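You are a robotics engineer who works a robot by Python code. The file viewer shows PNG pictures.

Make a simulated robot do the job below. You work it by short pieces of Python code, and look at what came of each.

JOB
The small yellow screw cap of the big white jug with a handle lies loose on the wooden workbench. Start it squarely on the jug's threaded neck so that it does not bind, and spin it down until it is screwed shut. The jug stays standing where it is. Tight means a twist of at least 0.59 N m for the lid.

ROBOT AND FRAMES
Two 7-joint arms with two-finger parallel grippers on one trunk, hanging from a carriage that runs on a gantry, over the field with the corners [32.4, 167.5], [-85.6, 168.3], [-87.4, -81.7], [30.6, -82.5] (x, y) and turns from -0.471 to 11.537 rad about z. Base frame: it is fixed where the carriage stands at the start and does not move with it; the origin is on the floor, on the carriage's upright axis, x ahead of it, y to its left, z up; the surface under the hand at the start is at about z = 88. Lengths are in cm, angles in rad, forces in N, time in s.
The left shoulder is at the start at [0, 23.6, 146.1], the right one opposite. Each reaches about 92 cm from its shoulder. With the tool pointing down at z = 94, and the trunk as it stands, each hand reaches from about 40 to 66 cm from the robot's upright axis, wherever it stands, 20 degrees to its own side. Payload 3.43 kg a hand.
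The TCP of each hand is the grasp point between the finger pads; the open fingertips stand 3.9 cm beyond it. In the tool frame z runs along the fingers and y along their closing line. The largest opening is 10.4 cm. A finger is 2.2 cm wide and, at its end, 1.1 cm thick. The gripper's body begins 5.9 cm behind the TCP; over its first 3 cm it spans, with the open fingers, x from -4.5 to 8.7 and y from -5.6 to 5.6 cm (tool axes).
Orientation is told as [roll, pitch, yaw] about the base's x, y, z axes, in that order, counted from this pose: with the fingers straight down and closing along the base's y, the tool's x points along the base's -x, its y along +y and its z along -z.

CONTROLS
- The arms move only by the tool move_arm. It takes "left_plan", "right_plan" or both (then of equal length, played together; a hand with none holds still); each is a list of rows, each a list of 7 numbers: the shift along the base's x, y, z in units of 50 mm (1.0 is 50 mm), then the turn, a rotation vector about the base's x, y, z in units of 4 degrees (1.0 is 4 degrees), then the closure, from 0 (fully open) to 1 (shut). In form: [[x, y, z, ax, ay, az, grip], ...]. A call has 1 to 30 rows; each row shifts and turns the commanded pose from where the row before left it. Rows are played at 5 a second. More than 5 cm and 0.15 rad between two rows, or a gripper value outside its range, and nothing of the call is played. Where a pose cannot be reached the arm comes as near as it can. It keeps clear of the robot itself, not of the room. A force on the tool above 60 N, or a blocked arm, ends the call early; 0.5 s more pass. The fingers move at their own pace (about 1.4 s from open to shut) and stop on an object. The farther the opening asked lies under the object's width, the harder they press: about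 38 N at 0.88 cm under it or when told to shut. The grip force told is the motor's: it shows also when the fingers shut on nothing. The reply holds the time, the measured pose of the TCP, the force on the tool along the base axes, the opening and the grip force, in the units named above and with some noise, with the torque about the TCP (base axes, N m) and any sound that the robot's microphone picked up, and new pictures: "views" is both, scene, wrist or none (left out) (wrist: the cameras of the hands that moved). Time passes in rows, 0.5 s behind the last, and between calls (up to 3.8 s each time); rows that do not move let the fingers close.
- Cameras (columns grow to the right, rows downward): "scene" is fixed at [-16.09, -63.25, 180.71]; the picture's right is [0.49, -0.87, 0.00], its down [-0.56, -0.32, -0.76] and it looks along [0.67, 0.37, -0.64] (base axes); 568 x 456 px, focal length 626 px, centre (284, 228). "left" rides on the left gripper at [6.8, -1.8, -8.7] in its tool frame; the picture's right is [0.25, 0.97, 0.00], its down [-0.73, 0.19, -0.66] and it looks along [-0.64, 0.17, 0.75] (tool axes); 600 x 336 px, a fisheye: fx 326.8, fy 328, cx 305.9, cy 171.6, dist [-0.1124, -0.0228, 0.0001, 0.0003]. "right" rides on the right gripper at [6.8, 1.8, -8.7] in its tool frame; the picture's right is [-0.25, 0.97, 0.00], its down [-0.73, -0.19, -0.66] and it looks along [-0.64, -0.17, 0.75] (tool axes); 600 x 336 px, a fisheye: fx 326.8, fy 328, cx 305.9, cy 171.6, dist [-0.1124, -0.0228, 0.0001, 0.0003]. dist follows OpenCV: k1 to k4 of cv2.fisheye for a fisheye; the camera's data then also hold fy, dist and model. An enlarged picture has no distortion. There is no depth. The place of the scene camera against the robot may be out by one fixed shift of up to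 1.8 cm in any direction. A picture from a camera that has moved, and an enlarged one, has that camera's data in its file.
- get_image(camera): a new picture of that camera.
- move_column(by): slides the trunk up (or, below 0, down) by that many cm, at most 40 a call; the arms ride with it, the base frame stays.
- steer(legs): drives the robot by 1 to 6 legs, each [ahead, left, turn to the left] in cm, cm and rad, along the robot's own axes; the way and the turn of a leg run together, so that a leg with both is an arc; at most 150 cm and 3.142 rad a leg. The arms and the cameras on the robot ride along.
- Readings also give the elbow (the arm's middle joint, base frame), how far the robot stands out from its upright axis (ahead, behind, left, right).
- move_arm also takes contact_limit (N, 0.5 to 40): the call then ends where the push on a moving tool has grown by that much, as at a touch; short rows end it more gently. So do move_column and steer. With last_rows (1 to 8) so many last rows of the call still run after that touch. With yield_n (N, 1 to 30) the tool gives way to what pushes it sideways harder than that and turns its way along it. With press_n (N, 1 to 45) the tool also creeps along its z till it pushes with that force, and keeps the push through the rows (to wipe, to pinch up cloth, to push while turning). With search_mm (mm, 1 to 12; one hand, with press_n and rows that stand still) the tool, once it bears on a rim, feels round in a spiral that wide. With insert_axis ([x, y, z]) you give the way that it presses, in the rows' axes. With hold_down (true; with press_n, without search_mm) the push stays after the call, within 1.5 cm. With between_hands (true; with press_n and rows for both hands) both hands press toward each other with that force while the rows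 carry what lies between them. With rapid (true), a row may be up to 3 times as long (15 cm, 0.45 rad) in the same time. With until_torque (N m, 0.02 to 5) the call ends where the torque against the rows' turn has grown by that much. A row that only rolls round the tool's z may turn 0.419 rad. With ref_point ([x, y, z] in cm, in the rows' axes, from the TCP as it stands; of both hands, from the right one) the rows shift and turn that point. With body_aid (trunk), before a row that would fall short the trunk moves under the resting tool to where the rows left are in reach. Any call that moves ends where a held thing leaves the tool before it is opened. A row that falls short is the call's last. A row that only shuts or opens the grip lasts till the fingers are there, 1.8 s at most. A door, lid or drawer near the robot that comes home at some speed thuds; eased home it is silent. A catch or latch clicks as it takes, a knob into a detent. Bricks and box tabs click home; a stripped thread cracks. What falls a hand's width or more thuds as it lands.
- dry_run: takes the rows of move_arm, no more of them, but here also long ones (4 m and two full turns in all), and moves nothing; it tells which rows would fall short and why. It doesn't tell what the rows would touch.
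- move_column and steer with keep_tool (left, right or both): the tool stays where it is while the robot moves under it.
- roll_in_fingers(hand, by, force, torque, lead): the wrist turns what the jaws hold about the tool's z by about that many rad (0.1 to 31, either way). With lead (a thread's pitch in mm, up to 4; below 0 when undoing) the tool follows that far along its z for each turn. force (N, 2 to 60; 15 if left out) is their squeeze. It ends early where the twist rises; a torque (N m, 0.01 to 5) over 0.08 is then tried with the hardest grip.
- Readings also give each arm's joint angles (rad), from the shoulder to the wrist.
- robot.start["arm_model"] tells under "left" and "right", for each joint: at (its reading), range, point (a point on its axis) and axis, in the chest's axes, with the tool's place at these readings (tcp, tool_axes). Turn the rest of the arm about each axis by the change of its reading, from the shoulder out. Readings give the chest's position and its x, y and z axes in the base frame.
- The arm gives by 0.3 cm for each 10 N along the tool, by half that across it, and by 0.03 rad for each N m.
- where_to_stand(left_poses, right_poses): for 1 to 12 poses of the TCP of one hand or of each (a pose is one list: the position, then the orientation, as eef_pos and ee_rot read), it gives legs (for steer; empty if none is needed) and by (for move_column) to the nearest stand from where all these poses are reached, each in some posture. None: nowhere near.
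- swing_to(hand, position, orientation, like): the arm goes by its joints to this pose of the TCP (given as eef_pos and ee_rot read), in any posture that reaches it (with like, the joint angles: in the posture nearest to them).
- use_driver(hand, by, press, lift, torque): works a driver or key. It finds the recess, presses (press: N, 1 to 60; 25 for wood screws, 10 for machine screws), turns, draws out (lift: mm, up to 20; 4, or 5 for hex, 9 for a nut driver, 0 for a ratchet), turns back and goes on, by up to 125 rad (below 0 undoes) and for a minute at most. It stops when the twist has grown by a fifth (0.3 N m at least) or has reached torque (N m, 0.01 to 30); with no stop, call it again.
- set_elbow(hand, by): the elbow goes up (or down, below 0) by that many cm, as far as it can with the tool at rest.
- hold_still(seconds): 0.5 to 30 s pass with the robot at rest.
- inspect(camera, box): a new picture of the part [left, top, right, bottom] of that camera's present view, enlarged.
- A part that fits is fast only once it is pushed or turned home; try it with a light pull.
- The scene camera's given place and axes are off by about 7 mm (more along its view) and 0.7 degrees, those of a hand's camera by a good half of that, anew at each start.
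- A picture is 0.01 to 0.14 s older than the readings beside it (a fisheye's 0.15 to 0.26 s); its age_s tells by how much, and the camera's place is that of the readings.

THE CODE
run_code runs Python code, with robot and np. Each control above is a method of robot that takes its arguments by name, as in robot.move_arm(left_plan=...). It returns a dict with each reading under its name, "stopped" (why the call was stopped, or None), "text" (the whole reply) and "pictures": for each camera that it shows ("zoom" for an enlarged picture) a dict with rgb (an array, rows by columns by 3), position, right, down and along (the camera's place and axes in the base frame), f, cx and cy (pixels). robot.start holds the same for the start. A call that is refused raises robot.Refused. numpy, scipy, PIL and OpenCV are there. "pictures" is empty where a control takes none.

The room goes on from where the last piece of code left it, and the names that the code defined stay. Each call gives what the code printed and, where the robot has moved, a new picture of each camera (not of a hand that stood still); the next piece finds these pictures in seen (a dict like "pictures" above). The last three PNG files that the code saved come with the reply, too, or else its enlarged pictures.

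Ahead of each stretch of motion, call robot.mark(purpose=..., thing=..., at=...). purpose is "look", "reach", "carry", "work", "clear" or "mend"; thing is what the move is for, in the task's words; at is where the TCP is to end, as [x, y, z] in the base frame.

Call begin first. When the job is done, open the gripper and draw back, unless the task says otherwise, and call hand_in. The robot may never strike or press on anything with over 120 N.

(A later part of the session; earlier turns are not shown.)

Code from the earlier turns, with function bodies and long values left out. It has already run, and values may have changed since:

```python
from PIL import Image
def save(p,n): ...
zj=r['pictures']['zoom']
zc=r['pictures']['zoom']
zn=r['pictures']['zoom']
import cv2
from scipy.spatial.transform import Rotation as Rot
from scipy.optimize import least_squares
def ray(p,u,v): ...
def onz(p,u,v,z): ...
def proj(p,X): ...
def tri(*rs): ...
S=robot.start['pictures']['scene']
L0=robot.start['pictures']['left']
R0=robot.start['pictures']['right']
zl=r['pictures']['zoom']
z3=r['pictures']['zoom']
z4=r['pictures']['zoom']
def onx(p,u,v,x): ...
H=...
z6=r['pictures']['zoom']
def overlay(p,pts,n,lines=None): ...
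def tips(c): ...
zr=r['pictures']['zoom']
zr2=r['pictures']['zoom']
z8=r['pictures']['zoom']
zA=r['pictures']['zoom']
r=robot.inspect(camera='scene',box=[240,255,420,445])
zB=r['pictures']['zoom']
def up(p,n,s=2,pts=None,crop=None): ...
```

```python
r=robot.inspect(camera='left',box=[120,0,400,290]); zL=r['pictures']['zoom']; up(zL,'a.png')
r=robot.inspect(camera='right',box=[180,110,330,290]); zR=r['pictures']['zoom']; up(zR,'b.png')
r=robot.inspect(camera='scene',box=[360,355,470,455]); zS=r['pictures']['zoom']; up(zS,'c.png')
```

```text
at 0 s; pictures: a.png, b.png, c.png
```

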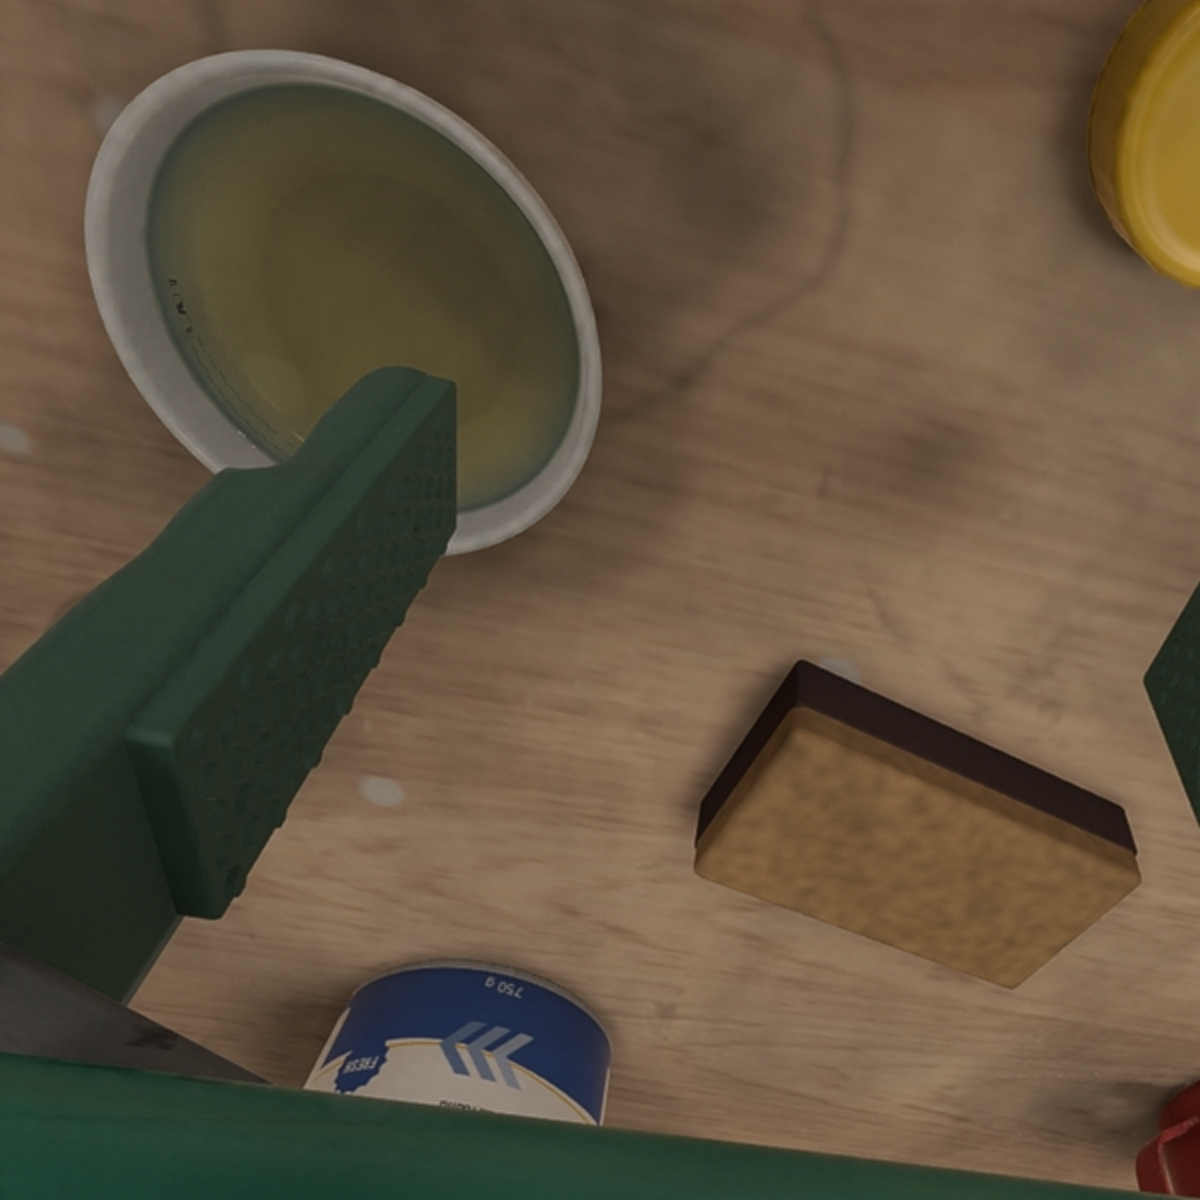

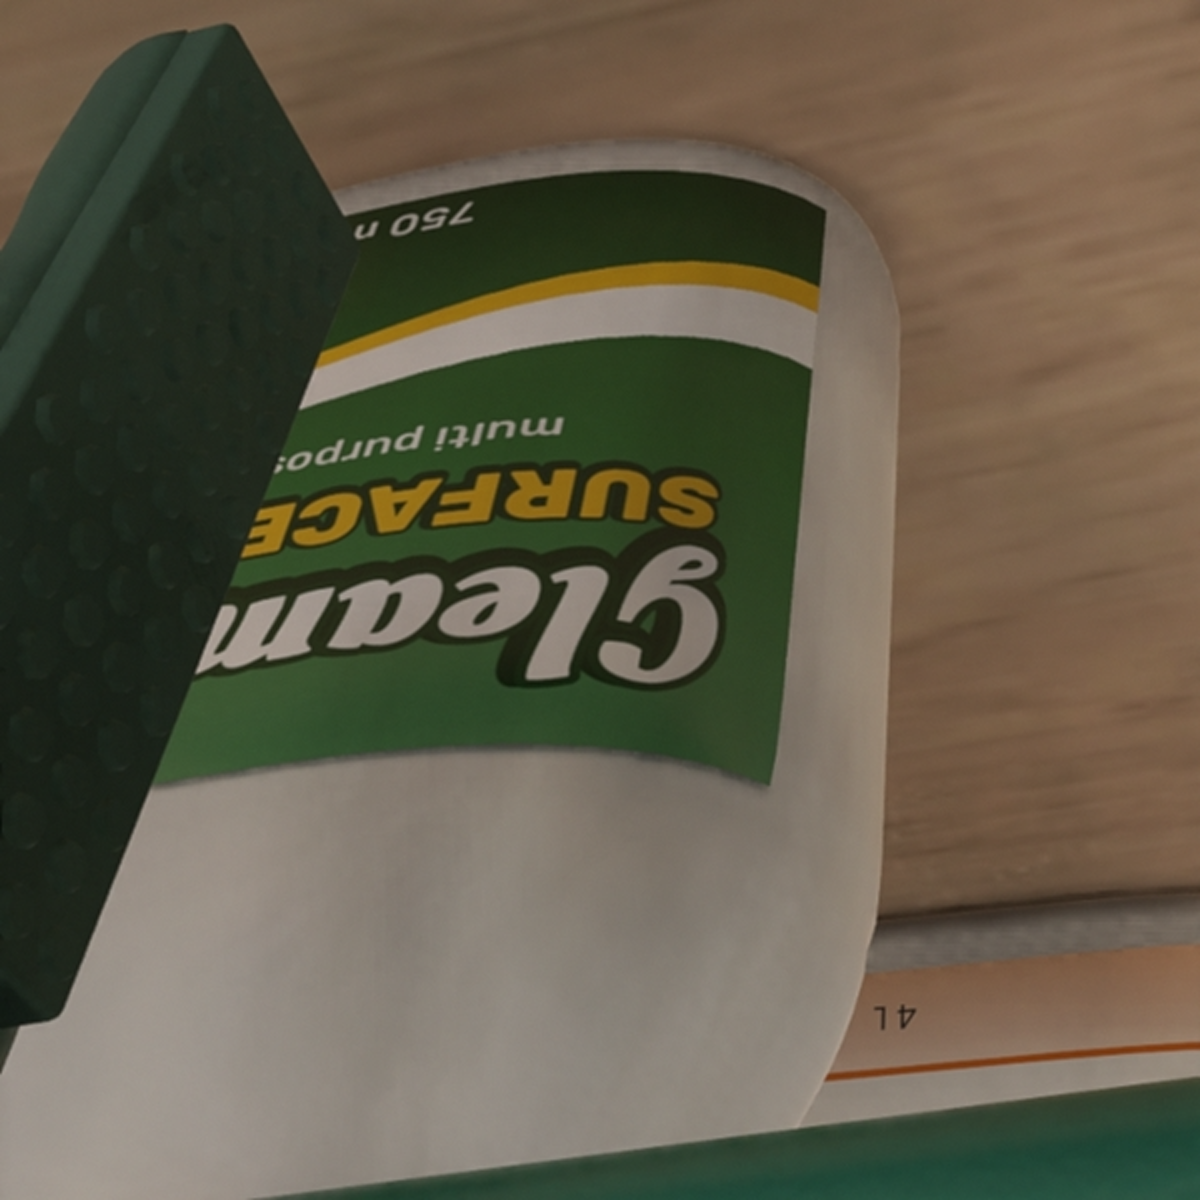

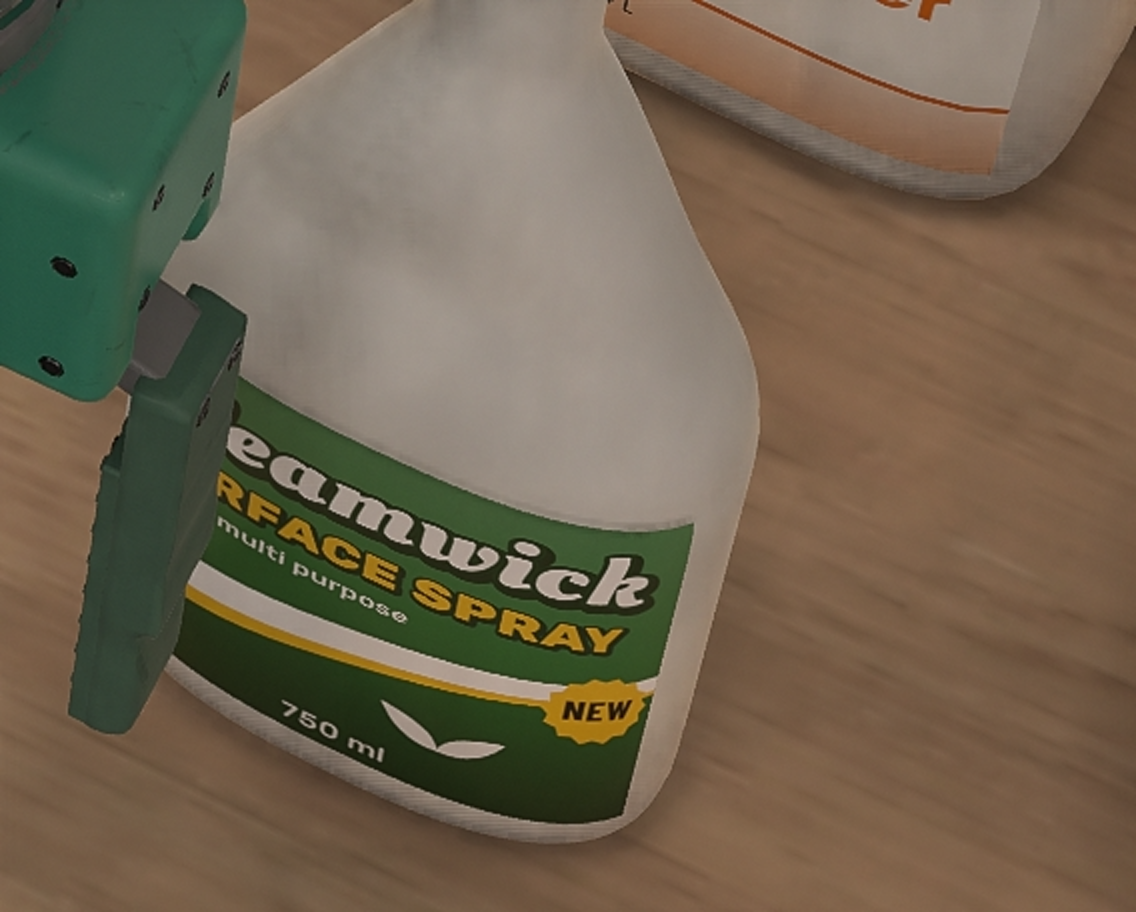

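```python
R_0=np.diag([-1.,1,-1])
def Rtool(rpy): return Rot.from_euler('xyz',rpy).as_matrix()@R_0
def rpy_of(R): return Rot.from_matrix(R@R_0.T).as_euler('xyz')
def corr(p,c):
    # c: shift and turn in the camera's own axes
    q=dict(p); M=np.stack([p['right'],p['down'],p['along']],1)
    q['position']=p['position']+M@c[:3]; M2=M@Rot.from_rotvec(c[3:6]).as_matrix()
    q['right'],q['down'],q['along']=M2.T; return q
TL0=(np.array([32.82,-3.04,99.97]),Rtool([0,0,0])); TR0=(np.array([35.9,-41.64,99.93]),Rtool([-.001,-.001,0]))
pairs=[ # (cam,pic,u,v),(cam,pic,u,v), on table
 (('l',zL,381/2,791/2),('s',zB,65/2,330/2),1),
 (('l',zL,510/2,989/2),('s',zB,83/2,158/2),0),
 (('l',zL,362/2,1066/2),('s',zB,163/2,130/2),0),
 (('l',zL,696/2,870/2),('s',zA,928/2,643/2),0),
 (('r',zR,403/2,224/2),('s',zS,326/2,729/2),0),
 (('r',zR,395/2,505/2),('s',zS,300/2,535/2),0),
 (('r',zR,441/2,437/2),('s',zS,281/2,560/2),0),
 (('r',zR,886/2,1007/2),('s',zS,623/2,9/2),0),
]
# finger corners: cam,pic,u,v,hand,sx(tool x),sy,tip/top
fing=[('l',zL,455/2,381/2,TL0,1,-1,0),('l',zL,456/2,527/2,TL0,-1,-1,0),('l',zL,172/2,742/2,TL0,1,-1,1),('l',zL,220/2,917/2,TL0,-1,-1,1),('l',zL,1144/2,682/2,TL0,-1,1,0),
 ('l',L0,846/2,232/2,TL0,1,1,0),('l',L0,952/2,470/2,TL0,1,1,1),('l',L0,886/2,537/2,TL0,-1,1,1),
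 ('r',zR,233/2,26/2,TR0,1,-1,0),('r',zR,360/2,243/2,TR0,-1,-1,0),('r',zR,62/2,1018/2,TR0,-1,-1,1),('r',R0,420,61,TR0,1,1,0),('r',R0,423,98,TR0,-1,1,0),('r',R0,482,214,TR0,-1,1,1),
 ('s',z6,140,283,TL0,1,1,0),('s',z6,187,242,TL0,-1,1,0),('s',zS,69/2,714/2,TR0,1,-1,0),('s',z6,393,409,TL0,1,-1,0),('s',z6,363,259,TL0,1,-1,1)]
def res(x):
    C={'s':x[0:6],'l':x[6:12],'r':x[12:18]}; w,g,zt,zp,tz=x[18:23]; out=[]
    for i,(a,b,t) in enumerate(pairs):
        X=x[23+3*i:26+3*i]
        for c,p,u,v in (a,b): out+=list((proj(corr(p,C[c]),X)[0]-[u,v])/1.5)
        if t: out.append((X[2]-tz)/0.02)
    for c,p,u,v,T,sx,sy,k in fing:
        X=T[0]+T[1]@[sx*w,sy*g,zp if k else zt]
        out+=list((proj(corr(p,C[c]),X)[0]-[u,v])/(p['f']*0.06/np.linalg.norm(X-p['position'])))
    out+=list(x[0:3]/1.0)+list(x[3:6]/0.008)+list(x[6:9]/.3)+list(x[9:12]/.005)+list(x[12:15]/.3)+list(x[15:18]/.005)
    out+=[(w-1.05)/.1,(g-5.25)/.1,(zt-3.85)/.08,(zp+2)/2,(tz-88)/.4]
    return np.array(out)
x0=np.r_[np.zeros(18),1.05,5.25,3.85,-2,88,np.concatenate([tri(ray(*a[1:]),ray(*b[1:]))[0] for a,b,t in pairs])]
sol=least_squares(res,x0); x=sol.x
print(x[:6],x[6:12],x[12:18],x[18:23]);print(x[23:].reshape(-1,3));print(res(x))
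CS,CL,CR=x[:6].copy(),x[6:12].copy(),x[12:18].copy()
```

```text
[-0.484  0.685  0.374  0.006 -0.005 -0.008] [ 0.006 -0.054  0.202 -0.     0.    -0.001] [ 0.012  0.098  0.011 -0.001 -0.001  0.002] [ 1.038  5.301  3.832 -3.135 87.931]
[[ 48.517 -12.805  87.931]
 [ 56.277  -8.573  88.843]
 [ 56.819 -12.371  92.002]
 [ 46.603  -3.484  90.521]
 [ 40.7   -49.805  89.841]
 [ 40.719 -48.72   94.931]
 [ 40.772 -48.462  93.939]
 [ 58.139 -48.802  90.273]]
[-0.018  0.209 -0.076  0.238 -0.009  0.038  0.104  0.022  0.135 -0.081
 -0.208 -0.054 -0.287 -0.027 -0.096 -0.011 -0.134  0.01   0.053 -0.035
  0.069 -0.003 -0.009  0.004 -0.015 -0.044 -0.12   0.062 -0.199 -0.108
 -0.091 -0.045 -0.15   0.497  0.746  0.128 -0.16   0.264 -0.123 -0.418
 -0.077 -0.274 -0.856 -0.411 -0.372  0.261 -0.253  0.15   1.189  0.016
 -0.051 -0.064  0.064 -0.023 -0.033 -0.356 -0.783  0.493  1.564  0.145
 -0.432  1.049 -0.311 -1.122 -0.19  -0.046  0.167  0.553 -0.088 -0.403
  0.801 -0.484  0.685  0.374  0.728 -0.567 -0.966  0.022 -0.179  0.674
 -0.027  0.093 -0.205  0.039  0.326  0.036 -0.107 -0.258  0.376 -0.122
  0.507 -0.222 -0.567 -0.172]
at 0 s; pictures: none, as the robot has not moved
```

```python
def ymask(p):
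    hsv=cv2.cvtColor(np.ascontiguousarray(p['rgb']),cv2.COLOR_RGB2HSV)
    m=((hsv[...,0]>15)&(hsv[...,0]<32)&(hsv[...,1]>150)).astype(np.uint8)
    m=cv2.morphologyEx(m,cv2.MORPH_OPEN,np.ones((3,3)))
    return m
def outline(p):
    cs,_=cv2.findContours(ymask(p),cv2.RETR_EXTERNAL,cv2.CHAIN_APPROX_NONE)
    c=max(cs,key=cv2.contourArea); return cv2.convexHull(c)[:,0,:].astype(float)+.5
ang=np.linspace(0,2*np.pi,90,endpoint=False)
def circ(c,r,Rm=np.eye(3)): return np.array(c)+(Rm@np.stack([r*np.cos(ang),r*np.sin(ang),0*ang])).T
def capmodel(c,r,h,Rm=np.eye(3)):
    c=np.array(c,float);n=Rm[:,2]
    return np.r_[circ(c,r,Rm),circ(c+n*(h-.15),r,Rm),circ(c+n*h,r-.15,Rm)]
def sil(p,pts,obs):
    h=cv2.convexHull(proj(p,pts).astype(np.float32),returnPoints=False)[:,0]
    P=proj(p,pts)[h];Q=np.roll(P,-1,0);e=Q-P;n=np.stack([e[:,1],-e[:,0]],1);n/=np.linalg.norm(n,axis=1)[:,None]+1e-12
    return ((obs[:,None,:]-P[None])*n[None]).sum(2).max(1)
V=[(corr(zl,CL),outline(zl)),(corr(zc,CS),outline(zc))]
f=lambda x:np.concatenate([sil(p,capmodel(x[:3],x[3],x[4]),o) for p,o in V])
s=least_squares(f,[27,2.5,88,2.2,2],loss='soft_l1');print(s.x,np.abs(s.fun).mean());capfit=s.x
up(V[0][0],'a.png',1,capmodel(s.x[:3],*s.x[3:]));up(V[1][0],'b.png',1,capmodel(s.x[:3],*s.x[3:]))
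cs=lambda p:corr(p,CS)
for x in (68,69,70):
    P=np.array([onx(cs(z4),u,v,x) for u,v in H]); print(x,(P[-1]-P[0])/13, 'shelf back',onx(cs(z4),356,160,x), 'front',onz(cs(z4),302,248,onx(cs(z4),356,160,x)[2]))
print('wall',[onz(cs(z8),u,v,87.9) for u,v in [(342,288),(567,372)]],[onz(cs(zA),u/2,v/2,87.9) for u,v in [(505,0),(1135,248)]])
print('jug base',[onz(cs(zS),u/2,v/2,88.3) for u,v in [(630,72),(800,150),(900,190),(980,200),(1040,175)]],[onz(corr(zr,CR),u,v,88.3) for u,v in [(150,257),(250,246),(340,240),(400,245),(440,265)]])
for x in (62,63,64):
    print(x,'neck',onx(cs(zn),289,165,x),'handle',[onx(cs(z8),u,v,x) for u,v in [(290,60),(345,100),(338,160),(322,215)]])
for x in (43,44):
    print(x,'spray',[onx(cs(zj),u,v,x) for u,v in [(198,352),(110,255),(150,250),(265,300),(277,340)]])
```

```text
[27.129  2.511 88.021  2.353  2.213] 0.729685589174308
68 [ 0.    -2.488 -0.008] shelf back [ 68.    -50.057 128.909] front [ 58.229 -49.975 128.909]
69 [-0.    -2.518 -0.008] shelf back [ 69.    -49.904 128.305] front [ 59.113 -49.822 128.305]
70 [ 0.    -2.547 -0.008] shelf back [ 70.    -49.752 127.701] front [ 59.997 -49.669 127.701]
wall [array([ 71.627, -57.598,  87.9  ]), array([ 71.87, -70.33,  87.9 ])] [array([72.309, 41.828, 87.9  ]), array([72.051,  4.81 , 87.9  ])]
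jug base [array([ 58.34 , -49.176,  88.3  ]), array([ 58.2  , -52.744,  88.3  ]), array([ 58.255, -54.756,  88.3  ]), array([ 58.805, -56.185,  88.3  ]), array([ 59.973, -57.02 ,  88.3  ])] [array([ 58.389, -48.9  ,  88.3  ]), array([ 58.603, -45.97 ,  88.3  ]), array([ 58.979, -43.417,  88.3  ]), array([ 59.667, -41.795,  88.3  ]), array([ 60.973, -40.813,  88.3  ])]
62 neck [ 62.    -49.376 115.408] handle [array([ 62.   , -52.682, 111.676]), array([ 62.   , -55.671, 110.404]), array([ 62.   , -56.16 , 106.473]), array([ 62.   , -56.184, 102.462])]
63 neck [ 63.    -49.204 114.586] handle [array([ 63.   , -52.552, 110.806]), array([ 63.   , -55.579, 109.518]), array([ 63.   , -56.074, 105.536]), array([ 63.   , -56.098, 101.474])]
64 neck [ 64.    -49.032 113.763] handle [array([ 64.   , -52.422, 109.936]), array([ 64.   , -55.487, 108.632]), array([ 64.   , -55.988, 104.6  ]), array([ 64.   , -56.012, 100.487])]
43 spray [array([ 43.   , -49.931, 110.068]), array([ 43.   , -44.059, 114.864]), array([ 43.   , -46.259, 116.436]), array([ 43.   , -52.856, 116.088]), array([ 43.   , -53.962, 113.493])]
44 spray [array([ 44.   , -49.713, 108.893]), array([ 44.   , -43.742, 113.769]), array([ 44.   , -45.979, 115.368]), array([ 44.   , -52.687, 115.014]), array([ 44.   , -53.812, 112.376])]
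at 0 s; pictures: a.png, b.png
```

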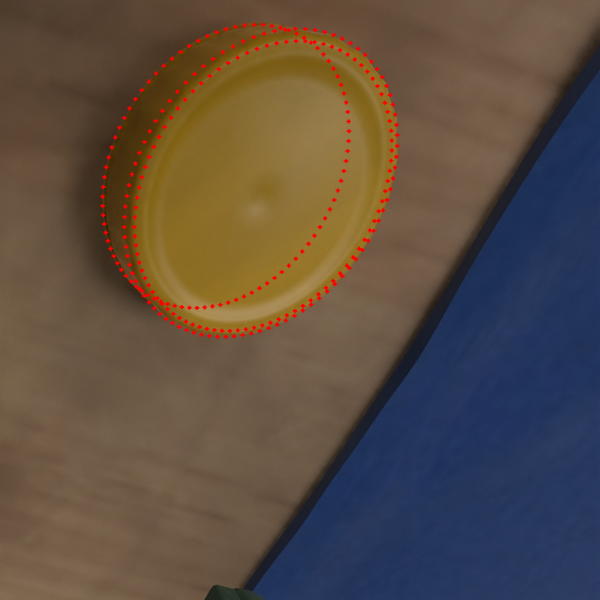

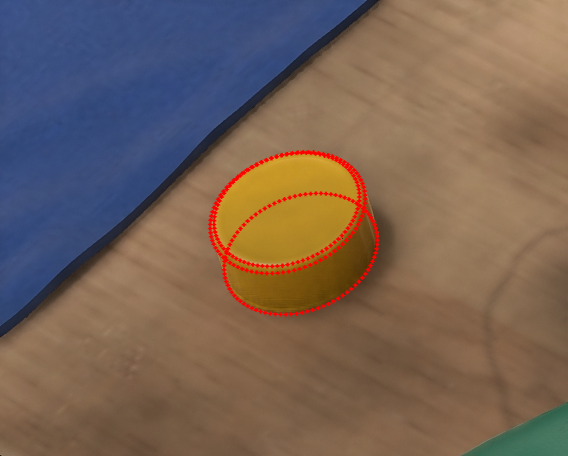

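```python
r=robot.inspect(camera='left',box=[450,0,600,170]); zw=r['pictures']['zoom']; up(zw,'a.png')
print({a:b for a,b in zw.items() if a!='rgb'})
def boxpts(lo,hi,d=0.7):
    g=[np.linspace(a,b,max(2,int(np.ceil((b-a)/d))+1)) for a,b in zip(lo,hi)]
    P=np.stack(np.meshgrid(*g,indexing='ij'),-1).reshape(-1,3)
    return P[(np.isclose(P,lo)|np.isclose(P,hi)).any(1)]
def sph(c,r,n=200):
    i=np.arange(n)+.5;ph=np.arccos(1-2*i/n);th=np.pi*(1+5**.5)*i
    return np.array(c)+r*np.stack([np.cos(th)*np.sin(ph),np.sin(th)*np.sin(ph),np.cos(ph)],1)
def cylz(r,z0,z1): return np.concatenate([circ([0,0,z],r)[::3] for z in np.linspace(z0,z1,5)])
def hand(side,op):
    s=-1 if side=='left' else 1
    M=np.array([[-s*.25,.97,0],[-.73,-s*.19,-.66],[-.64,-s*.17,.75]]).T
    cam=np.array([6.8,s*1.8,-8.7])+boxpts([-1.25,-1.25,-2.3],[1.25,1.25,0])@M.T
    return dict(body=boxpts([-2.6,-5.6,-10.8],[2.6,5.6,-5.9]),conn=boxpts([-4.5,-1,-10.5],[-2.6,1,-7.5]),flange=cylz(3.5,-14.4,-10.8),link=cylz(4,-18,-14.4),wrist=sph([0,0,-21.45],5),cam=cam,
      fing=np.r_[boxpts([-1.1,op/2,-5.9],[1.1,op/2+1.6,3.9]),boxpts([-1.1,-op/2-1.6,-5.9],[1.1,-op/2,3.9])])
def hull_over(p,T,hd,n,s=2):
    im=cv2.resize(np.ascontiguousarray(p['rgb']),None,fx=s,fy=s,interpolation=cv2.INTER_CUBIC)
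    for k,P in hd.items():
        if k=='fing':continue
        h=cv2.convexHull((proj(p,T[0]+P@T[1].T)*s).astype(np.int32)); cv2.polylines(im,[h],True,(255,60,0),1,cv2.LINE_AA)
    Image.fromarray(im).save(n)
hull_over(cs(zA),TL0,hand('left',10.4),'b.png');hull_over(cs(zB),TR0,hand('right',10.4),'c.png')
```

```text
{'position': array([ 26.02,  -4.86, 108.62]), 'right': array([-0.253,  0.967,  0.001]), 'down': array([0.729, 0.19 , 0.657]), 'along': array([ 0.636,  0.167, -0.753]), 'f': 280.4, 'cx': -1.6, 'cy': 601.3, 'age_s': 0.182}
at 0 s; pictures: a.png, b.png, c.png
```

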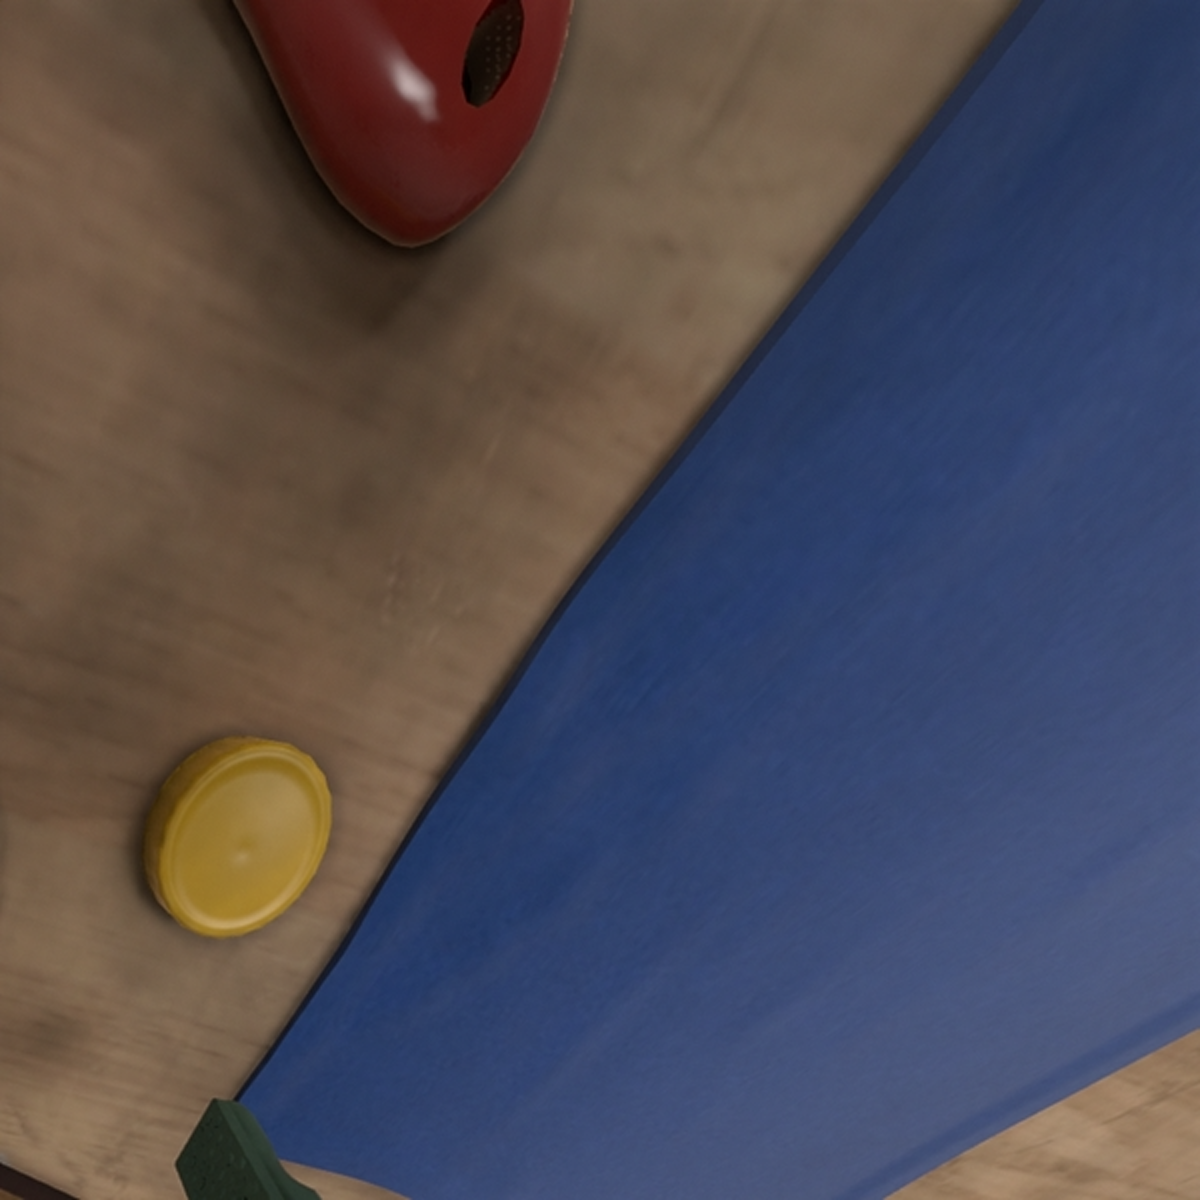

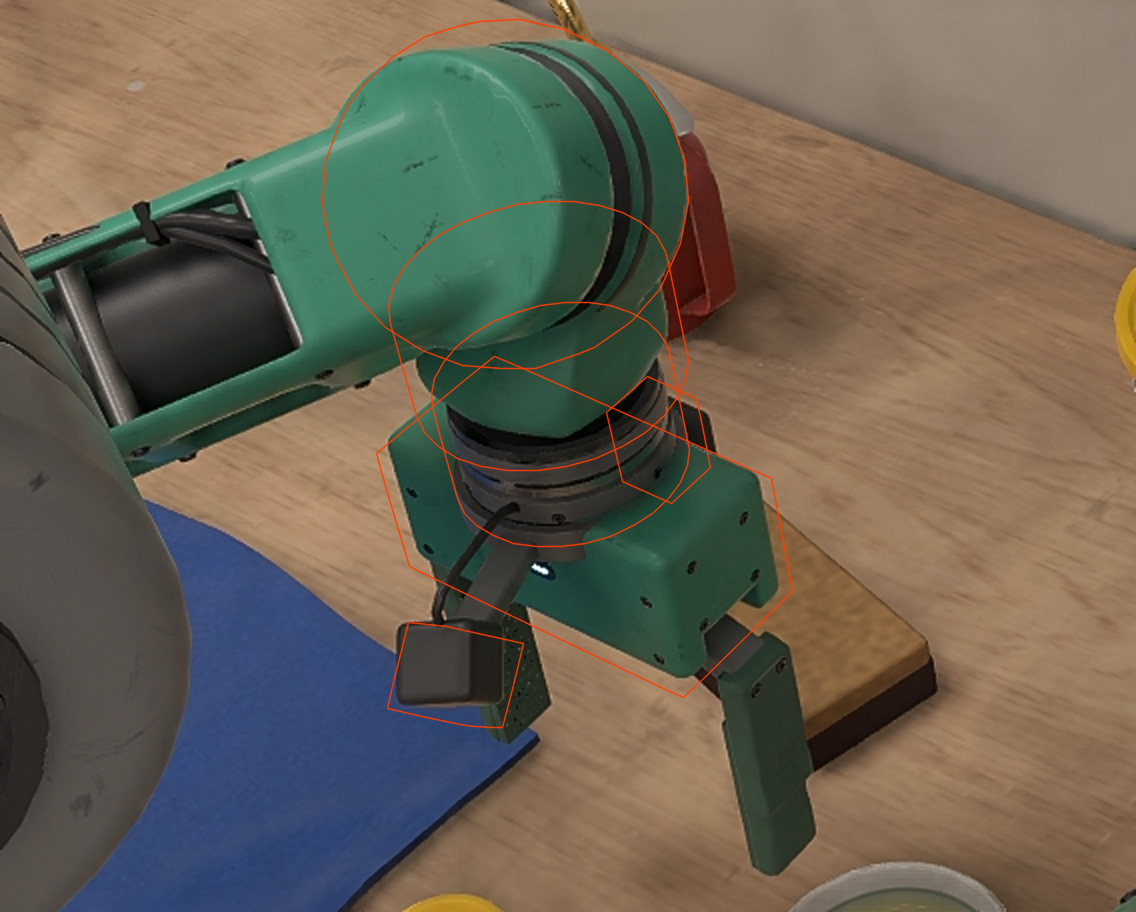

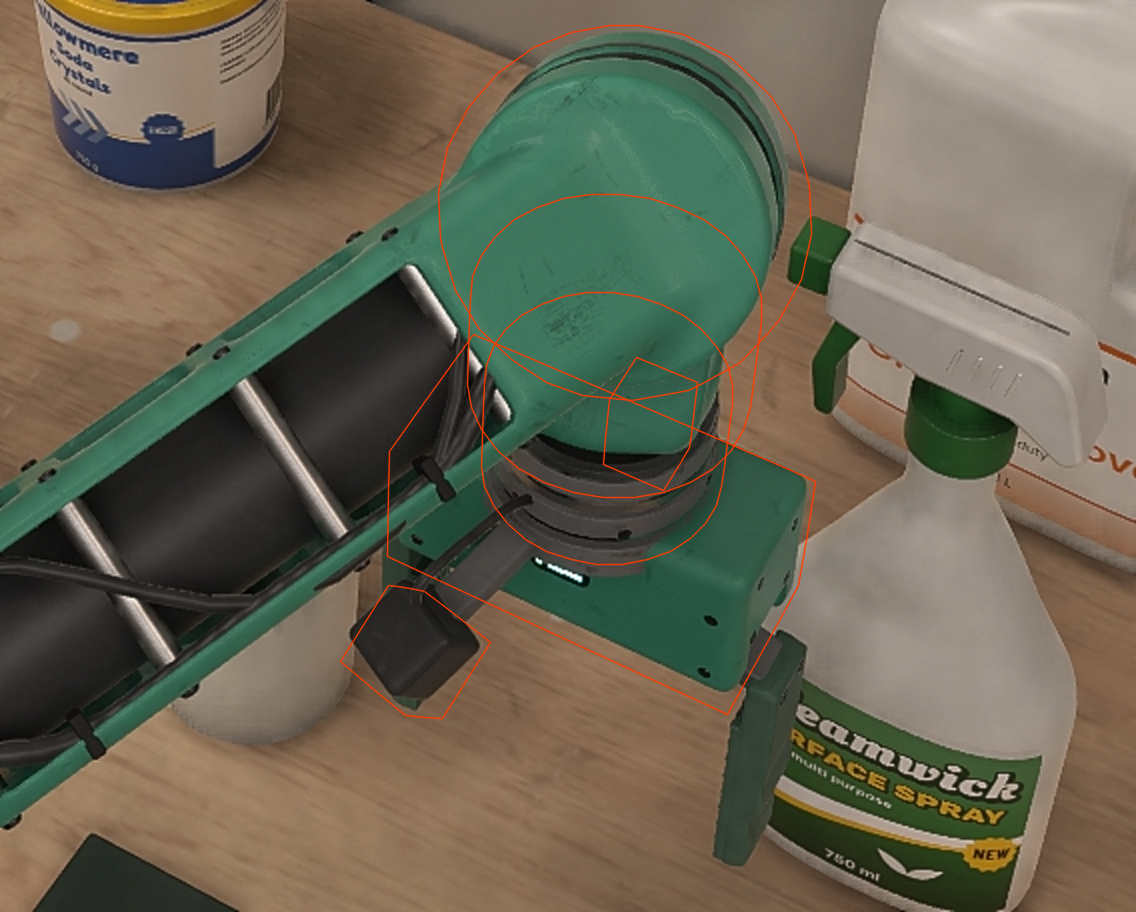

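```python
cl=lambda p:corr(p,CL); cr=lambda p:corr(p,CR)
print('red',[onz(cl(zw),u/2,v/2,90) for u,v in [(410,246),(235,0),(572,0)]])
print('cloth',[onz(cl(zw),u/2,v/2,88) for u,v in [(238,1098),(560,600),(1020,0),(890,1198)]])
print(tri(ray(cl(zw),493/2,52/2),ray(cs(z3),86,379)))
def sdbox(P,lo,hi):
    lo=np.array(lo,float);hi=np.array(hi,float);q=np.abs(P-(lo+hi)/2)-(hi-lo)/2
    return np.linalg.norm(np.maximum(q,0),axis=1)+np.minimum(q.max(1),0)
OB=dict(shelf=([59.8,-49.8,127.2],[71,2,135]),wall=([71.5,-200,80],[90,200,200]),peg=([69.8,-200,120],[90,20,200]),
 sprayhead=([42,-54.3,108],[45.5,-43.5,116]),spray=([40.6,-55,88],[47,-44.5,104]),table=([0,-200,80],[72,200,88]))
def Rlean(th,ph,camup=False):
    th,ph=np.radians([th,ph]); z=-np.array([np.sin(th)*np.cos(ph),np.sin(th)*np.sin(ph),np.cos(th)])
    y=np.array([np.sin(ph),-np.cos(ph),0])*(-1 if camup else 1); return np.stack([np.cross(y,z),y,z],1)
def grip_pose(bottom,th,ph,camup=False,d=1.5,gap=0.3):
    R=Rlean(th,ph,camup); t=np.radians(th)
    cross=np.array(bottom)+[0,0,gap+d*np.cos(t)+1.1*np.sin(t)]
    return cross-R[:,2]*(3.9-d),R
def clear(T,hd,obs=None,skip=()):
    best=(99,)
    for k,P in hd.items():
        if k in skip: continue
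        W=T[0]+P@T[1].T
        for n,(lo,hi) in (obs or OB).items():
            d=sdbox(W,lo,hi).min()
            if d<best[0]:best=(round(float(d),1),k,n)
    return best
HL=hand('left',6.5); HL['conn']=boxpts([-4.5,-2,-10.5],[-2.6,2,-5.9])
for camup,ths in ((False,(40,45,50,55,60)),(True,(60,65,70))):
  for th in ths:
    print(camup,th,'pick',clear(grip_pose([27,2.5,88],th,150,camup),HL,skip=('fing',)))
    print('   ',[(ph,)+tuple(str(a)[:4] for a in clear(grip_pose([63.3,-49.1,114.0],th,ph,camup),HL)) for ph in range(135,271,15)])
```

```text
red [array([18.293,  0.614, 90.   ]), array([17.288, -3.399, 90.   ]), array([15.984,  1.554, 90.   ])]
cloth [array([35.216,  7.951, 88.   ]), array([20.468,  8.235, 88.   ]), array([12.963,  9.548, 88.   ]), array([32.16 , 41.164, 88.   ])]
(array([16.431,  0.79 , 89.664]), [np.float64(0.0113925614316777), np.float64(0.011392561431664557)])
False 40 pick (4.9, 'cam', 'table')
    [(135, '-1.5', 'conn', 'shel'), (150, '-0.7', 'conn', 'shel'), (165, '-0.2', 'conn', 'shel'), (180, '0.1', 'conn', 'shel'), (195, '0.1', 'conn', 'shel'), (210, '0.3', 'conn', 'shel'), (225, '0.3', 'conn', 'shel'), (240, '1.0', 'conn', 'shel'), (255, '1.6', 'conn', 'shel'), (270, '0.9', 'body', 'peg')]
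False 45 pick (3.7, 'cam', 'table')
    [(135, '-0.8', 'conn', 'shel'), (150, '-0.2', 'conn', 'shel'), (165, '0.4', 'conn', 'shel'), (180, '0.8', 'conn', 'shel'), (195, '0.8', 'conn', 'shel'), (210, '1.0', 'conn', 'shel'), (225, '1.3', 'conn', 'shel'), (240, '1.8', 'conn', 'shel'), (255, '2.1', 'body', 'peg'), (270, '0.9', 'body', 'peg')]
False 50 pick (2.5, 'cam', 'table')
    [(135, '-0.2', 'conn', 'shel'), (150, '0.7', 'conn', 'shel'), (165, '1.3', 'conn', 'shel'), (180, '1.8', 'conn', 'shel'), (195, '1.7', 'conn', 'shel'), (210, '1.8', 'conn', 'shel'), (225, '2.1', 'conn', 'shel'), (240, '2.6', 'conn', 'shel'), (255, '2.3', 'body', 'peg'), (270, '0.9', 'body', 'peg')]
False 55 pick (1.2, 'cam', 'table')
    [(135, '0.6', 'conn', 'shel'), (150, '1.6', 'conn', 'shel'), (165, '2.2', 'conn', 'shel'), (180, '2.4', 'cam', 'spra'), (195, '2.6', 'conn', 'shel'), (210, '2.7', 'conn', 'shel'), (225, '2.9', 'conn', 'shel'), (240, '3.1', 'fing', 'wall'), (255, '2.5', 'body', 'peg'), (270, '0.9', 'body', 'peg')]
False 60 pick (-0.2, 'cam', 'table')
    [(135, '1.5', 'conn', 'shel'), (150, '2.5', 'conn', 'shel'), (165, '2.3', 'cam', 'spra'), (180, '2.2', 'cam', 'spra'), (195, '2.9', 'cam', 'spra'), (210, '3.5', 'conn', 'shel'), (225, '3.5', 'fing', 'wall'), (240, '3.1', 'fing', 'wall'), (255, '2.6', 'body', 'peg'), (270, '0.9', 'body', 'peg')]
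True 60 pick (2.3, 'conn', 'table')
    [(135, '-1.9', 'cam', 'shel'), (150, '-0.5', 'cam', 'shel'), (165, '0.7', 'cam', 'shel'), (180, '1.4', 'cam', 'shel'), (195, '1.4', 'cam', 'shel'), (210, '1.5', 'cam', 'shel'), (225, '2.1', 'cam', 'shel'), (240, '2.8', 'cam', 'shel'), (255, '2.6', 'body', 'peg'), (270, '0.9', 'body', 'peg')]
True 65 pick (1.4, 'conn', 'table')
    [(135, '-1.1', 'cam', 'shel'), (150, '0.3', 'cam', 'shel'), (165, '1.6', 'cam', 'shel'), (180, '2.4', 'cam', 'shel'), (195, '2.4', 'cam', 'shel'), (210, '2.6', 'cam', 'shel'), (225, '3.1', 'cam', 'shel'), (240, '3.1', 'fing', 'wall'), (255, '2.8', 'body', 'peg'), (270, '0.9', 'body', 'peg')]
True 70 pick (0.5, 'conn', 'table')
    [(135, '-0.4', 'cam', 'shel'), (150, '1.3', 'cam', 'shel'), (165, '2.2', 'link', 'spra'), (180, '1.9', 'link', 'spra'), (195, '2.2', 'link', 'spra'), (210, '3.5', 'link', 'spra'), (225, '3.5', 'fing', 'wall'), (240, '3.1', 'fing', 'wall'), (255, '2.9', 'body', 'peg'), (270, '0.9', 'body', 'peg')]
at 0 s; pictures: none, as the robot has not moved
```

```python
AM=robot.start['arm_model']
def fk(side,q,chest=(0,0,146.06),hd=0.):
    m=AM[side];R=Rot.from_rotvec([0,0,hd]).as_matrix();t=np.array(chest,float);pts=[];axs=[]
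    for i in range(7):
        p=np.array(m['point'][i]);a=np.array(m['axis'][i]);a=a/np.linalg.norm(a)
        pts.append(R@p+t);axs.append(R@a)
        Ri=Rot.from_rotvec(a*(q[i]-m['at'][i])).as_matrix()
        t=R@(p-Ri@p)+t;R=R@Ri
    return R@np.array(m['tcp'])+t,R@np.array(m['tool_axes']).T,np.array(pts),np.array(axs)
def ik(side,T,q,chest=(0,0,146.06),hd=0.,it=40):
    q=np.array(q,float);rg=np.array(AM[side]['range'])
    for _ in range(it):
        p,R,pts,axs=fk(side,q,chest,hd)
        e=np.r_[(T[0]-p)/30,Rot.from_matrix(T[1]@R.T).as_rotvec()]
        if np.linalg.norm(e)<1e-4:break
        J=np.r_[np.cross(axs,p-pts).T/30,axs.T]
        W=np.diag(np.clip(1-((q-rg.mean(1))/(np.diff(rg)[:,0]/2))**4,.05,1))
        q=np.clip(q+W@J.T@np.linalg.solve(J@W@J.T+1e-4*np.eye(6),e),rg[:,0],rg[:,1])
    return q,np.linalg.norm(e)
def interp(A,B,s): return A[0]+(B[0]-A[0])*s, Rot.from_rotvec(Rot.from_matrix(B[1]@A[1].T).as_rotvec()*s).as_matrix()@A[1]
def track(side,Ts,q,chest=(0,0,146.06),hd=0.,n=15,show=True):
    A=fk(side,q,chest,hd)[:2]
    for B in Ts:
        em=0
        for s in np.linspace(0,1,n+1)[1:]:
            q,e=ik(side,interp(A,B,s),q,chest,hd);em=max(em,e)
        A=B
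        if show: pts=fk(side,q,chest,hd)[2];print(side,q,'err',round(em,3),'elbow',pts[3].round(1),'wrist',pts[5].round(1))
    return q
qL=np.array(robot.start['left_joint angles']);qR=np.array(robot.start['right_joint angles'])
cap0=np.array([27.13,2.51,88.0])
for ph in (110,125,140,150):
    q=track('left',[grip_pose(cap0+[0,0,7],50,ph),grip_pose(cap0,50,ph)],qL)
neck=np.array([63.3,-49.1,114.3]);hand_pt=np.array([63.3,-56.1,105.5])
for chest,hd in (((0,-50,146),0),((5,-60,146),0),((5,-70,146),0),((5,-65,155),0)):
    print(chest,hd)
    track('left',[grip_pose(neck,50,ph) for ph in (180,240,200,160)],q,chest,hd)
    for cu in (True,False):
        Rr=Rlean(80,255,cu);track('right',[(hand_pt-Rr[:,2]*2.2,Rr)],qR,chest,hd,n=30)
```

```text
left [-0.185 -0.735  0.182  2.067  1.192 -1.334 -0.878] err 0.0 elbow [-15.9  26.6 118.3] wrist [ 20.9  19.7 112.4]
left [-0.185 -0.645  0.112  1.883  1.213 -1.202 -1.061] err 0.0 elbow [-14.4  26.3 117.3] wrist [ 20.9  19.7 105.4]
left [-0.352 -0.826  0.136  2.152  0.902 -0.936 -0.663] err 0.0 elbow [-18.1  30.2 120.3] wrist [ 16.6  17.5 112.4]
left [-0.352 -0.728  0.073  1.962  0.972 -0.796 -0.853] err 0.0 elbow [-16.6  29.7 118.9] wrist [ 16.6  17.5 105.4]
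left [-0.618 -0.881  0.136  2.177  0.283 -0.655  0.019] err 0.0 elbow [-16.8  35.6 121.3] wrist [ 13.1  14.3 112.4]
left [-0.618 -0.782  0.085  1.979  0.275 -0.479 -0.07 ] err 0.0 elbow [-15.4  34.6 119.8] wrist [ 13.1  14.3 105.4]
left [-0.813 -0.878  0.151  2.164 -0.198 -0.721  0.694] err 0.0 elbow [-14.   38.4 121.2] wrist [ 11.3  11.6 112.4]
left [-0.813 -0.777  0.094  1.969 -0.347 -0.56   0.773] err 0.0 elbow [-12.8  37.1 119.6] wrist [ 11.3  11.6 105.4]
(0, -50, 146) 0
left [-0.467  0.153  0.457  1.405  0.041 -1.449  0.864] err 0.0 elbow [ 13.2 -33.1 118.9] wrist [ 45.  -49.1 131.7]
left [-0.618  0.891  0.192  0.591 -0.153 -2.115  2.278] err 0.0 elbow [ 23.3 -43.  131.6] wrist [ 54.2 -64.9 131.7]
left [-0.56   0.289  0.441  1.229 -0.168 -1.648  1.335] err 0.0 elbow [ 15.4 -36.1 120.9] wrist [ 46.1 -55.4 131.7]
left [-0.342  0.095  0.486  1.448  0.392 -1.366  0.38 ] err 0.0 elbow [ 12.7 -30.9 118.4] wrist [ 46.1 -42.9 131.7]
right [ 0.087  0.555  0.559  0.035  1.956 -1.601  1.65 ] err 1.159 elbow [ 24.6 -75.7 128.5] wrist [ 57.3 -78.6 109.6]
right [ 0.217  0.588 -0.228  1.315  2.862  1.876  1.084] err 1.318 elbow [ 17.8 -77.5 118.7] wrist [ 54.7 -85.6 118.9]
(5, -60, 146) 0
left [-0.307 -0.141  0.533  1.694  0.181 -1.478  0.709] err 0.0 elbow [ 12.  -38.6 116.5] wrist [ 45.  -49.1 131.7]
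left [-0.526  0.356  0.472  1.083 -0.099 -2.242  2.11 ] err 0.0 elbow [ 22.4 -46.5 122.7] wrist [ 54.2 -64.9 131.7]
left [-0.432 -0.042  0.533  1.568 -0.077 -1.666  1.187] err 0.0 elbow [ 14.3 -40.7 117.4] wrist [ 46.1 -55.4 131.7]
left [-0.155 -0.155  0.538  1.703  0.576 -1.455  0.24 ] err 0.0 elbow [ 11.9 -37.5 116.4] wrist [ 46.1 -42.9 131.7]
right [ 0.077  1.093 -0.454  1.052  2.862  2.223  3.002] err 1.426 elbow [ 31.9 -85.7 127.8] wrist [ 69.7 -88.6 128.6]
right [ 0.042  0.38  -0.228  1.635  2.862  1.676  1.32 ] err 1.371 elbow [ 17.1 -84.1 115.6] wrist [ 54.7 -85.7 120. ]
(5, -70, 146) 0
left [-0.067 -0.211  0.554  1.749  0.361 -1.447  0.478] err 0.0 elbow [ 10.6 -46.8 116.2] wrist [ 45.  -49.1 131.7]
left [-0.36   0.186  0.531  1.258 -0.142 -2.115  1.884] err 0.0 elbow [ 20.4 -52.2 120.4] wrist [ 54.2 -64.9 131.7]
left [-0.214 -0.154  0.562  1.671  0.026 -1.567  0.965] err 0.0 elbow [ 12.2 -48.  116.7] wrist [ 46.1 -55.4 131.7]
left [ 0.086 -0.179  0.562  1.702  0.788 -1.519  0.049] err 0.0 elbow [ 11.6 -45.8 116.5] wrist [ 46.1 -42.9 131.7]
right [-0.279  0.687 -0.454  1.196 -2.016  1.193 -1.957] err 1.485 elbow [ 21.9 -88.7 118.6] wrist [ 57.3 -78.6 109.6]
right [-0.163  0.441 -0.228  1.573  2.862  1.425  1.469] err 1.397 elbow [ 18.8 -91.3 116.4] wrist [ 55.9 -85.3 120.7]
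(5, -65, 155) 0
left [-0.19  -0.205  0.412  1.666  0.156 -1.192  0.541] err 0.0 elbow [  8.6 -42.1 124.1] wrist [ 45.  -49.1 131.7]
left [-0.446  0.271  0.352  1.134 -0.211 -1.998  2.04 ] err 0.0 elbow [ 20.2 -48.7 128.5] wrist [ 54.2 -64.9 131.7]
left [-0.327 -0.121  0.413  1.57  -0.154 -1.385  1.102] err 0.0 elbow [ 10.9 -43.4 124.5] wrist [ 46.1 -55.4 131.7]
left [-0.035 -0.196  0.417  1.649  0.615 -1.222 -0.012] err 0.0 elbow [  9.1 -41.5 124.2] wrist [ 46.1 -42.9 131.7]
right [-0.189  0.853 -0.451  0.669  1.99  -1.288  1.455] err 1.158 elbow [ 26.6 -84.5 131. ] wrist [ 57.3 -78.6 109.6]
right [-0.04   0.474 -0.228  1.325  2.862  1.514  1.185] err 1.483 elbow [ 19.9 -88.  125.8] wrist [ 57.6 -86.5 122.1]
at 0 s; pictures: none, as the robot has not moved
```

```python
rng=np.random.default_rng(0)
def sols(side,T,chest,hd,n=25):
    out=[];rg=np.array(AM[side]['range'])
    for _ in range(n):
        q0=np.r_[0,0,.5,1.3,rng.uniform(rg[4:,0],rg[4:,1])]
        q,e=ik(side,T,q0,chest,hd,60)
        if e<1e-3 and all(np.abs(q[4:]-o[4:]).max()>.8 for o in out): out.append(q)
    return out
for chest,hd in (((5,-48,140),0),((10,-48,140),-.3)):
  for th in (60,70,80):
    for ph in (240,255):
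      for cu in (True,False):
        Rr=Rlean(th,ph,cu);print(chest,hd,th,ph,cu,sols('right',(hand_pt-Rr[:,2]*2.2,Rr),chest,hd,14))
```

```text
(5, -48, 140) 0 60 240 True [array([ 0.047, -0.362,  1.647,  0.211,  1.395, -1.323,  2.125]), array([ 0.047,  0.091,  0.288,  1.479, -2.696,  1.585, -1.54 ])]
(5, -48, 140) 0 60 240 False [array([ 0.047, -0.06 ,  0.606,  1.266,  1.38 , -1.549, -0.654]), array([ 0.047,  0.011,  0.453,  1.371, -2.685,  1.568,  1.59 ])]
(5, -48, 140) 0 60 255 True [array([ 0.081, -0.024,  1.45 ,  0.035,  1.544, -1.624,  2.05 ]), array([ 0.081, -0.023,  1.449,  0.035, -2.569,  1.624, -2.063])]
(5, -48, 140) 0 60 255 False [array([ 0.081,  0.07 ,  0.734,  0.919,  1.588, -1.802, -0.785]), array([ 0.081,  0.026,  0.861,  0.803, -2.667,  1.779,  1.213])]
(5, -48, 140) 0 70 240 True [array([ 0.079, -0.363,  1.62 ,  0.149,  1.623, -1.295,  1.922]), array([ 0.079,  0.419, -0.454,  1.827, -2.461,  1.479, -1.62 ])]
(5, -48, 140) 0 70 240 False [array([ 0.079,  0.419, -0.454,  1.827, -2.461,  1.479,  1.521]), array([ 0.079,  0.033,  0.32 ,  1.413,  1.54 , -1.464, -0.795])]
(5, -48, 140) 0 70 255 True [array([ 0.113,  0.597, -0.454,  1.59 , -2.502,  1.797, -1.927]), array([ 0.113,  0.045,  0.773,  0.801,  1.748, -1.742,  2.204])]
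(5, -48, 140) 0 70 255 False [array([ 0.113, -0.006,  1.362,  0.035,  1.74 , -1.64 , -1.2  ]), array([ 0.113,  0.084,  0.659,  0.903, -2.474,  1.754,  1.151])]
(5, -48, 140) 0 80 240 True [array([ 0.1  , -0.31 ,  1.575,  0.035, -2.006,  1.319, -2.159]), array([ 0.1  , -0.311,  1.575,  0.035,  1.876, -1.32 ,  1.723])]
(5, -48, 140) 0 80 240 False [array([ 0.1  ,  0.396, -0.454,  1.752,  1.726, -1.396, -0.965]), array([ 0.1  , -0.31 ,  1.575,  0.035, -2.006,  1.319,  0.982])]
(5, -48, 140) 0 80 255 True [array([ 0.133,  0.59 , -0.454,  1.495,  1.928, -1.751,  2.194]), array([ 0.133,  0.591, -0.454,  1.494, -2.294,  1.751, -2.028])]
(5, -48, 140) 0 80 255 False [array([ 0.133,  0.217,  0.319,  1.063, -2.287,  1.744,  1.086]), array([ 0.133,  0.59 , -0.454,  1.496,  1.928, -1.751, -0.948])]
(10, -48, 140) -0.3 60 240 True [array([-0.234, -0.233,  1.548,  0.183, -2.495,  1.345, -1.776]), array([-0.234,  0.524, -0.454,  1.791,  1.401, -1.606,  2.54 ])]
(10, -48, 140) -0.3 60 240 False [array([-0.234, -0.077,  0.813,  1.01 , -2.638,  1.518,  1.524]), array([-0.234,  0.016,  0.591,  1.186,  1.393, -1.553, -0.679])]
(10, -48, 140) -0.3 60 255 True [array([-0.203,  0.688, -0.454,  1.56 ,  1.621, -1.872,  2.442]), array([-0.203,  0.105,  1.319,  0.035, -2.576,  1.641, -2.079])]
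(10, -48, 140) -0.3 60 255 False [array([-0.203,  0.675, -0.429,  1.55 ,  1.622, -1.873, -0.697]), array([-0.203,  0.104,  1.32 ,  0.035, -2.576,  1.641,  1.063])]
(10, -48, 140) -0.3 70 240 True [array([-0.203,  0.042,  0.449,  1.237, -2.43 ,  1.464, -1.684]), array([-0.203,  0.484, -0.454,  1.745,  1.553, -1.49 ,  2.356])]
(10, -48, 140) -0.3 70 240 False [array([-0.203, -0.219,  1.567,  0.035,  1.638, -1.307, -1.246]), array([-0.203,  0.368, -0.23 ,  1.641, -2.456,  1.492,  1.496])]
(10, -48, 140) -0.3 70 255 True [array([-0.172,  0.664, -0.445,  1.485,  1.769, -1.802,  2.306]), array([-0.172,  0.126,  1.227,  0.035, -2.395,  1.657, -2.199])]
(10, -48, 140) -0.3 70 255 False [array([-0.172,  0.125,  1.228,  0.035, -2.395,  1.657,  0.943]), array([-0.172,  0.317,  0.269,  1.093,  1.766, -1.79 , -0.865])]
(10, -48, 140) -0.3 80 240 True [array([-0.183,  0.462, -0.453,  1.667,  1.742, -1.412,  2.159]), array([-0.183,  0.463, -0.454,  1.666, -2.205,  1.412, -1.789])]
(10, -48, 140) -0.3 80 240 False [array([-0.183,  0.462, -0.452,  1.666, -2.205,  1.412,  1.353]), array([-0.183, -0.188,  1.462,  0.035,  1.875, -1.341, -1.402])]
(10, -48, 140) -0.3 80 255 True [array([-0.153,  0.285,  0.355,  0.92 ,  1.938, -1.753,  2.121]), array([-0.153,  0.179,  1.096,  0.035, -2.229,  1.7  , -2.329])]
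(10, -48, 140) -0.3 80 255 False [array([-0.153,  0.294,  0.334,  0.936, -2.287,  1.754,  1.042]), array([-0.153,  0.177,  1.098,  0.035,  1.948, -1.7  , -1.293])]
at 0 s; pictures: none, as the robot has not moved
```

```python
last=robot.start
def pose(side,r=None):
    r=r or last; return np.array(r[side+'_eef_pos'],float),Rtool(r[side+'_ee_rot'])
def rows_of(A,Ts,ops):
    out=[]
    ops=np.broadcast_to(ops,(len(Ts),))
    for B,o in zip(Ts,ops):
        out.append([float(v) for v in np.r_[(B[0]-A[0])/5,np.degrees(Rot.from_matrix(B[1]@A[1].T).as_rotvec())/4,np.clip(1-o/10.4,0,1)]]);A=B
    return out
def ease(n,a=.25):
    t=(np.arange(n)+.5)/n; v=np.minimum(1,np.minimum(t,1-t)/a); v=np.sin(v*np.pi/2); return np.cumsum(v)/v.sum()
def bez(P,s):
    P=[np.array(p,float) for p in P]
    while len(P)>1:P=[a+(b-a)*s for a,b in zip(P,P[1:])]
    return P[0]
TH=50;D=1.2;GAP=.4
G=lambda b,ph,th=None:grip_pose(b,th or TH,ph,False,D,GAP)
A=pose('left');B=G(cap0+[0,0,2.5],125)
ss=ease(14);Ts=[(bez([A[0],B[0]+[0,0,5],B[0]],s),interp(A,B,s)[1]) for s in ss]
rowsL=rows_of(A,Ts,10.4+(7-10.4)*ss)
print(B[0],rpy_of(B[1]),np.abs(rowsL).max(0),max(np.linalg.norm(r[3:6]) for r in rowsL)*np.radians(4))
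print([clear(T,hand('left',8)) for T in Ts][-6:])
print(robot.dry_run(left_plan=rowsL+[[0,0,-.5,0,0,0,.33]])['text'])
r=robot.inspect(camera='right',box=[0,0,100,336]); zw2=r['pictures']['zoom']; up(zw2,'a.png'); print(zw2['f'],zw2['cx'],zw2['cy'])
```

```text
[25.944  4.204 94.25 ] [-0.    -0.873 -0.96 ] [0.192 0.201 0.145 0.521 1.001 1.117 0.327] 0.11083466091486427
[(4.7, 'fing', 'table'), (4.2, 'fing', 'table'), (3.8, 'fing', 'table'), (3.3, 'fing', 'table'), (3.0, 'fing', 'table'), (2.9, 'fing', 'table')]
every row is in reach
139.9 299.8 299.8
at 0 s; pictures: scene, a.png
```

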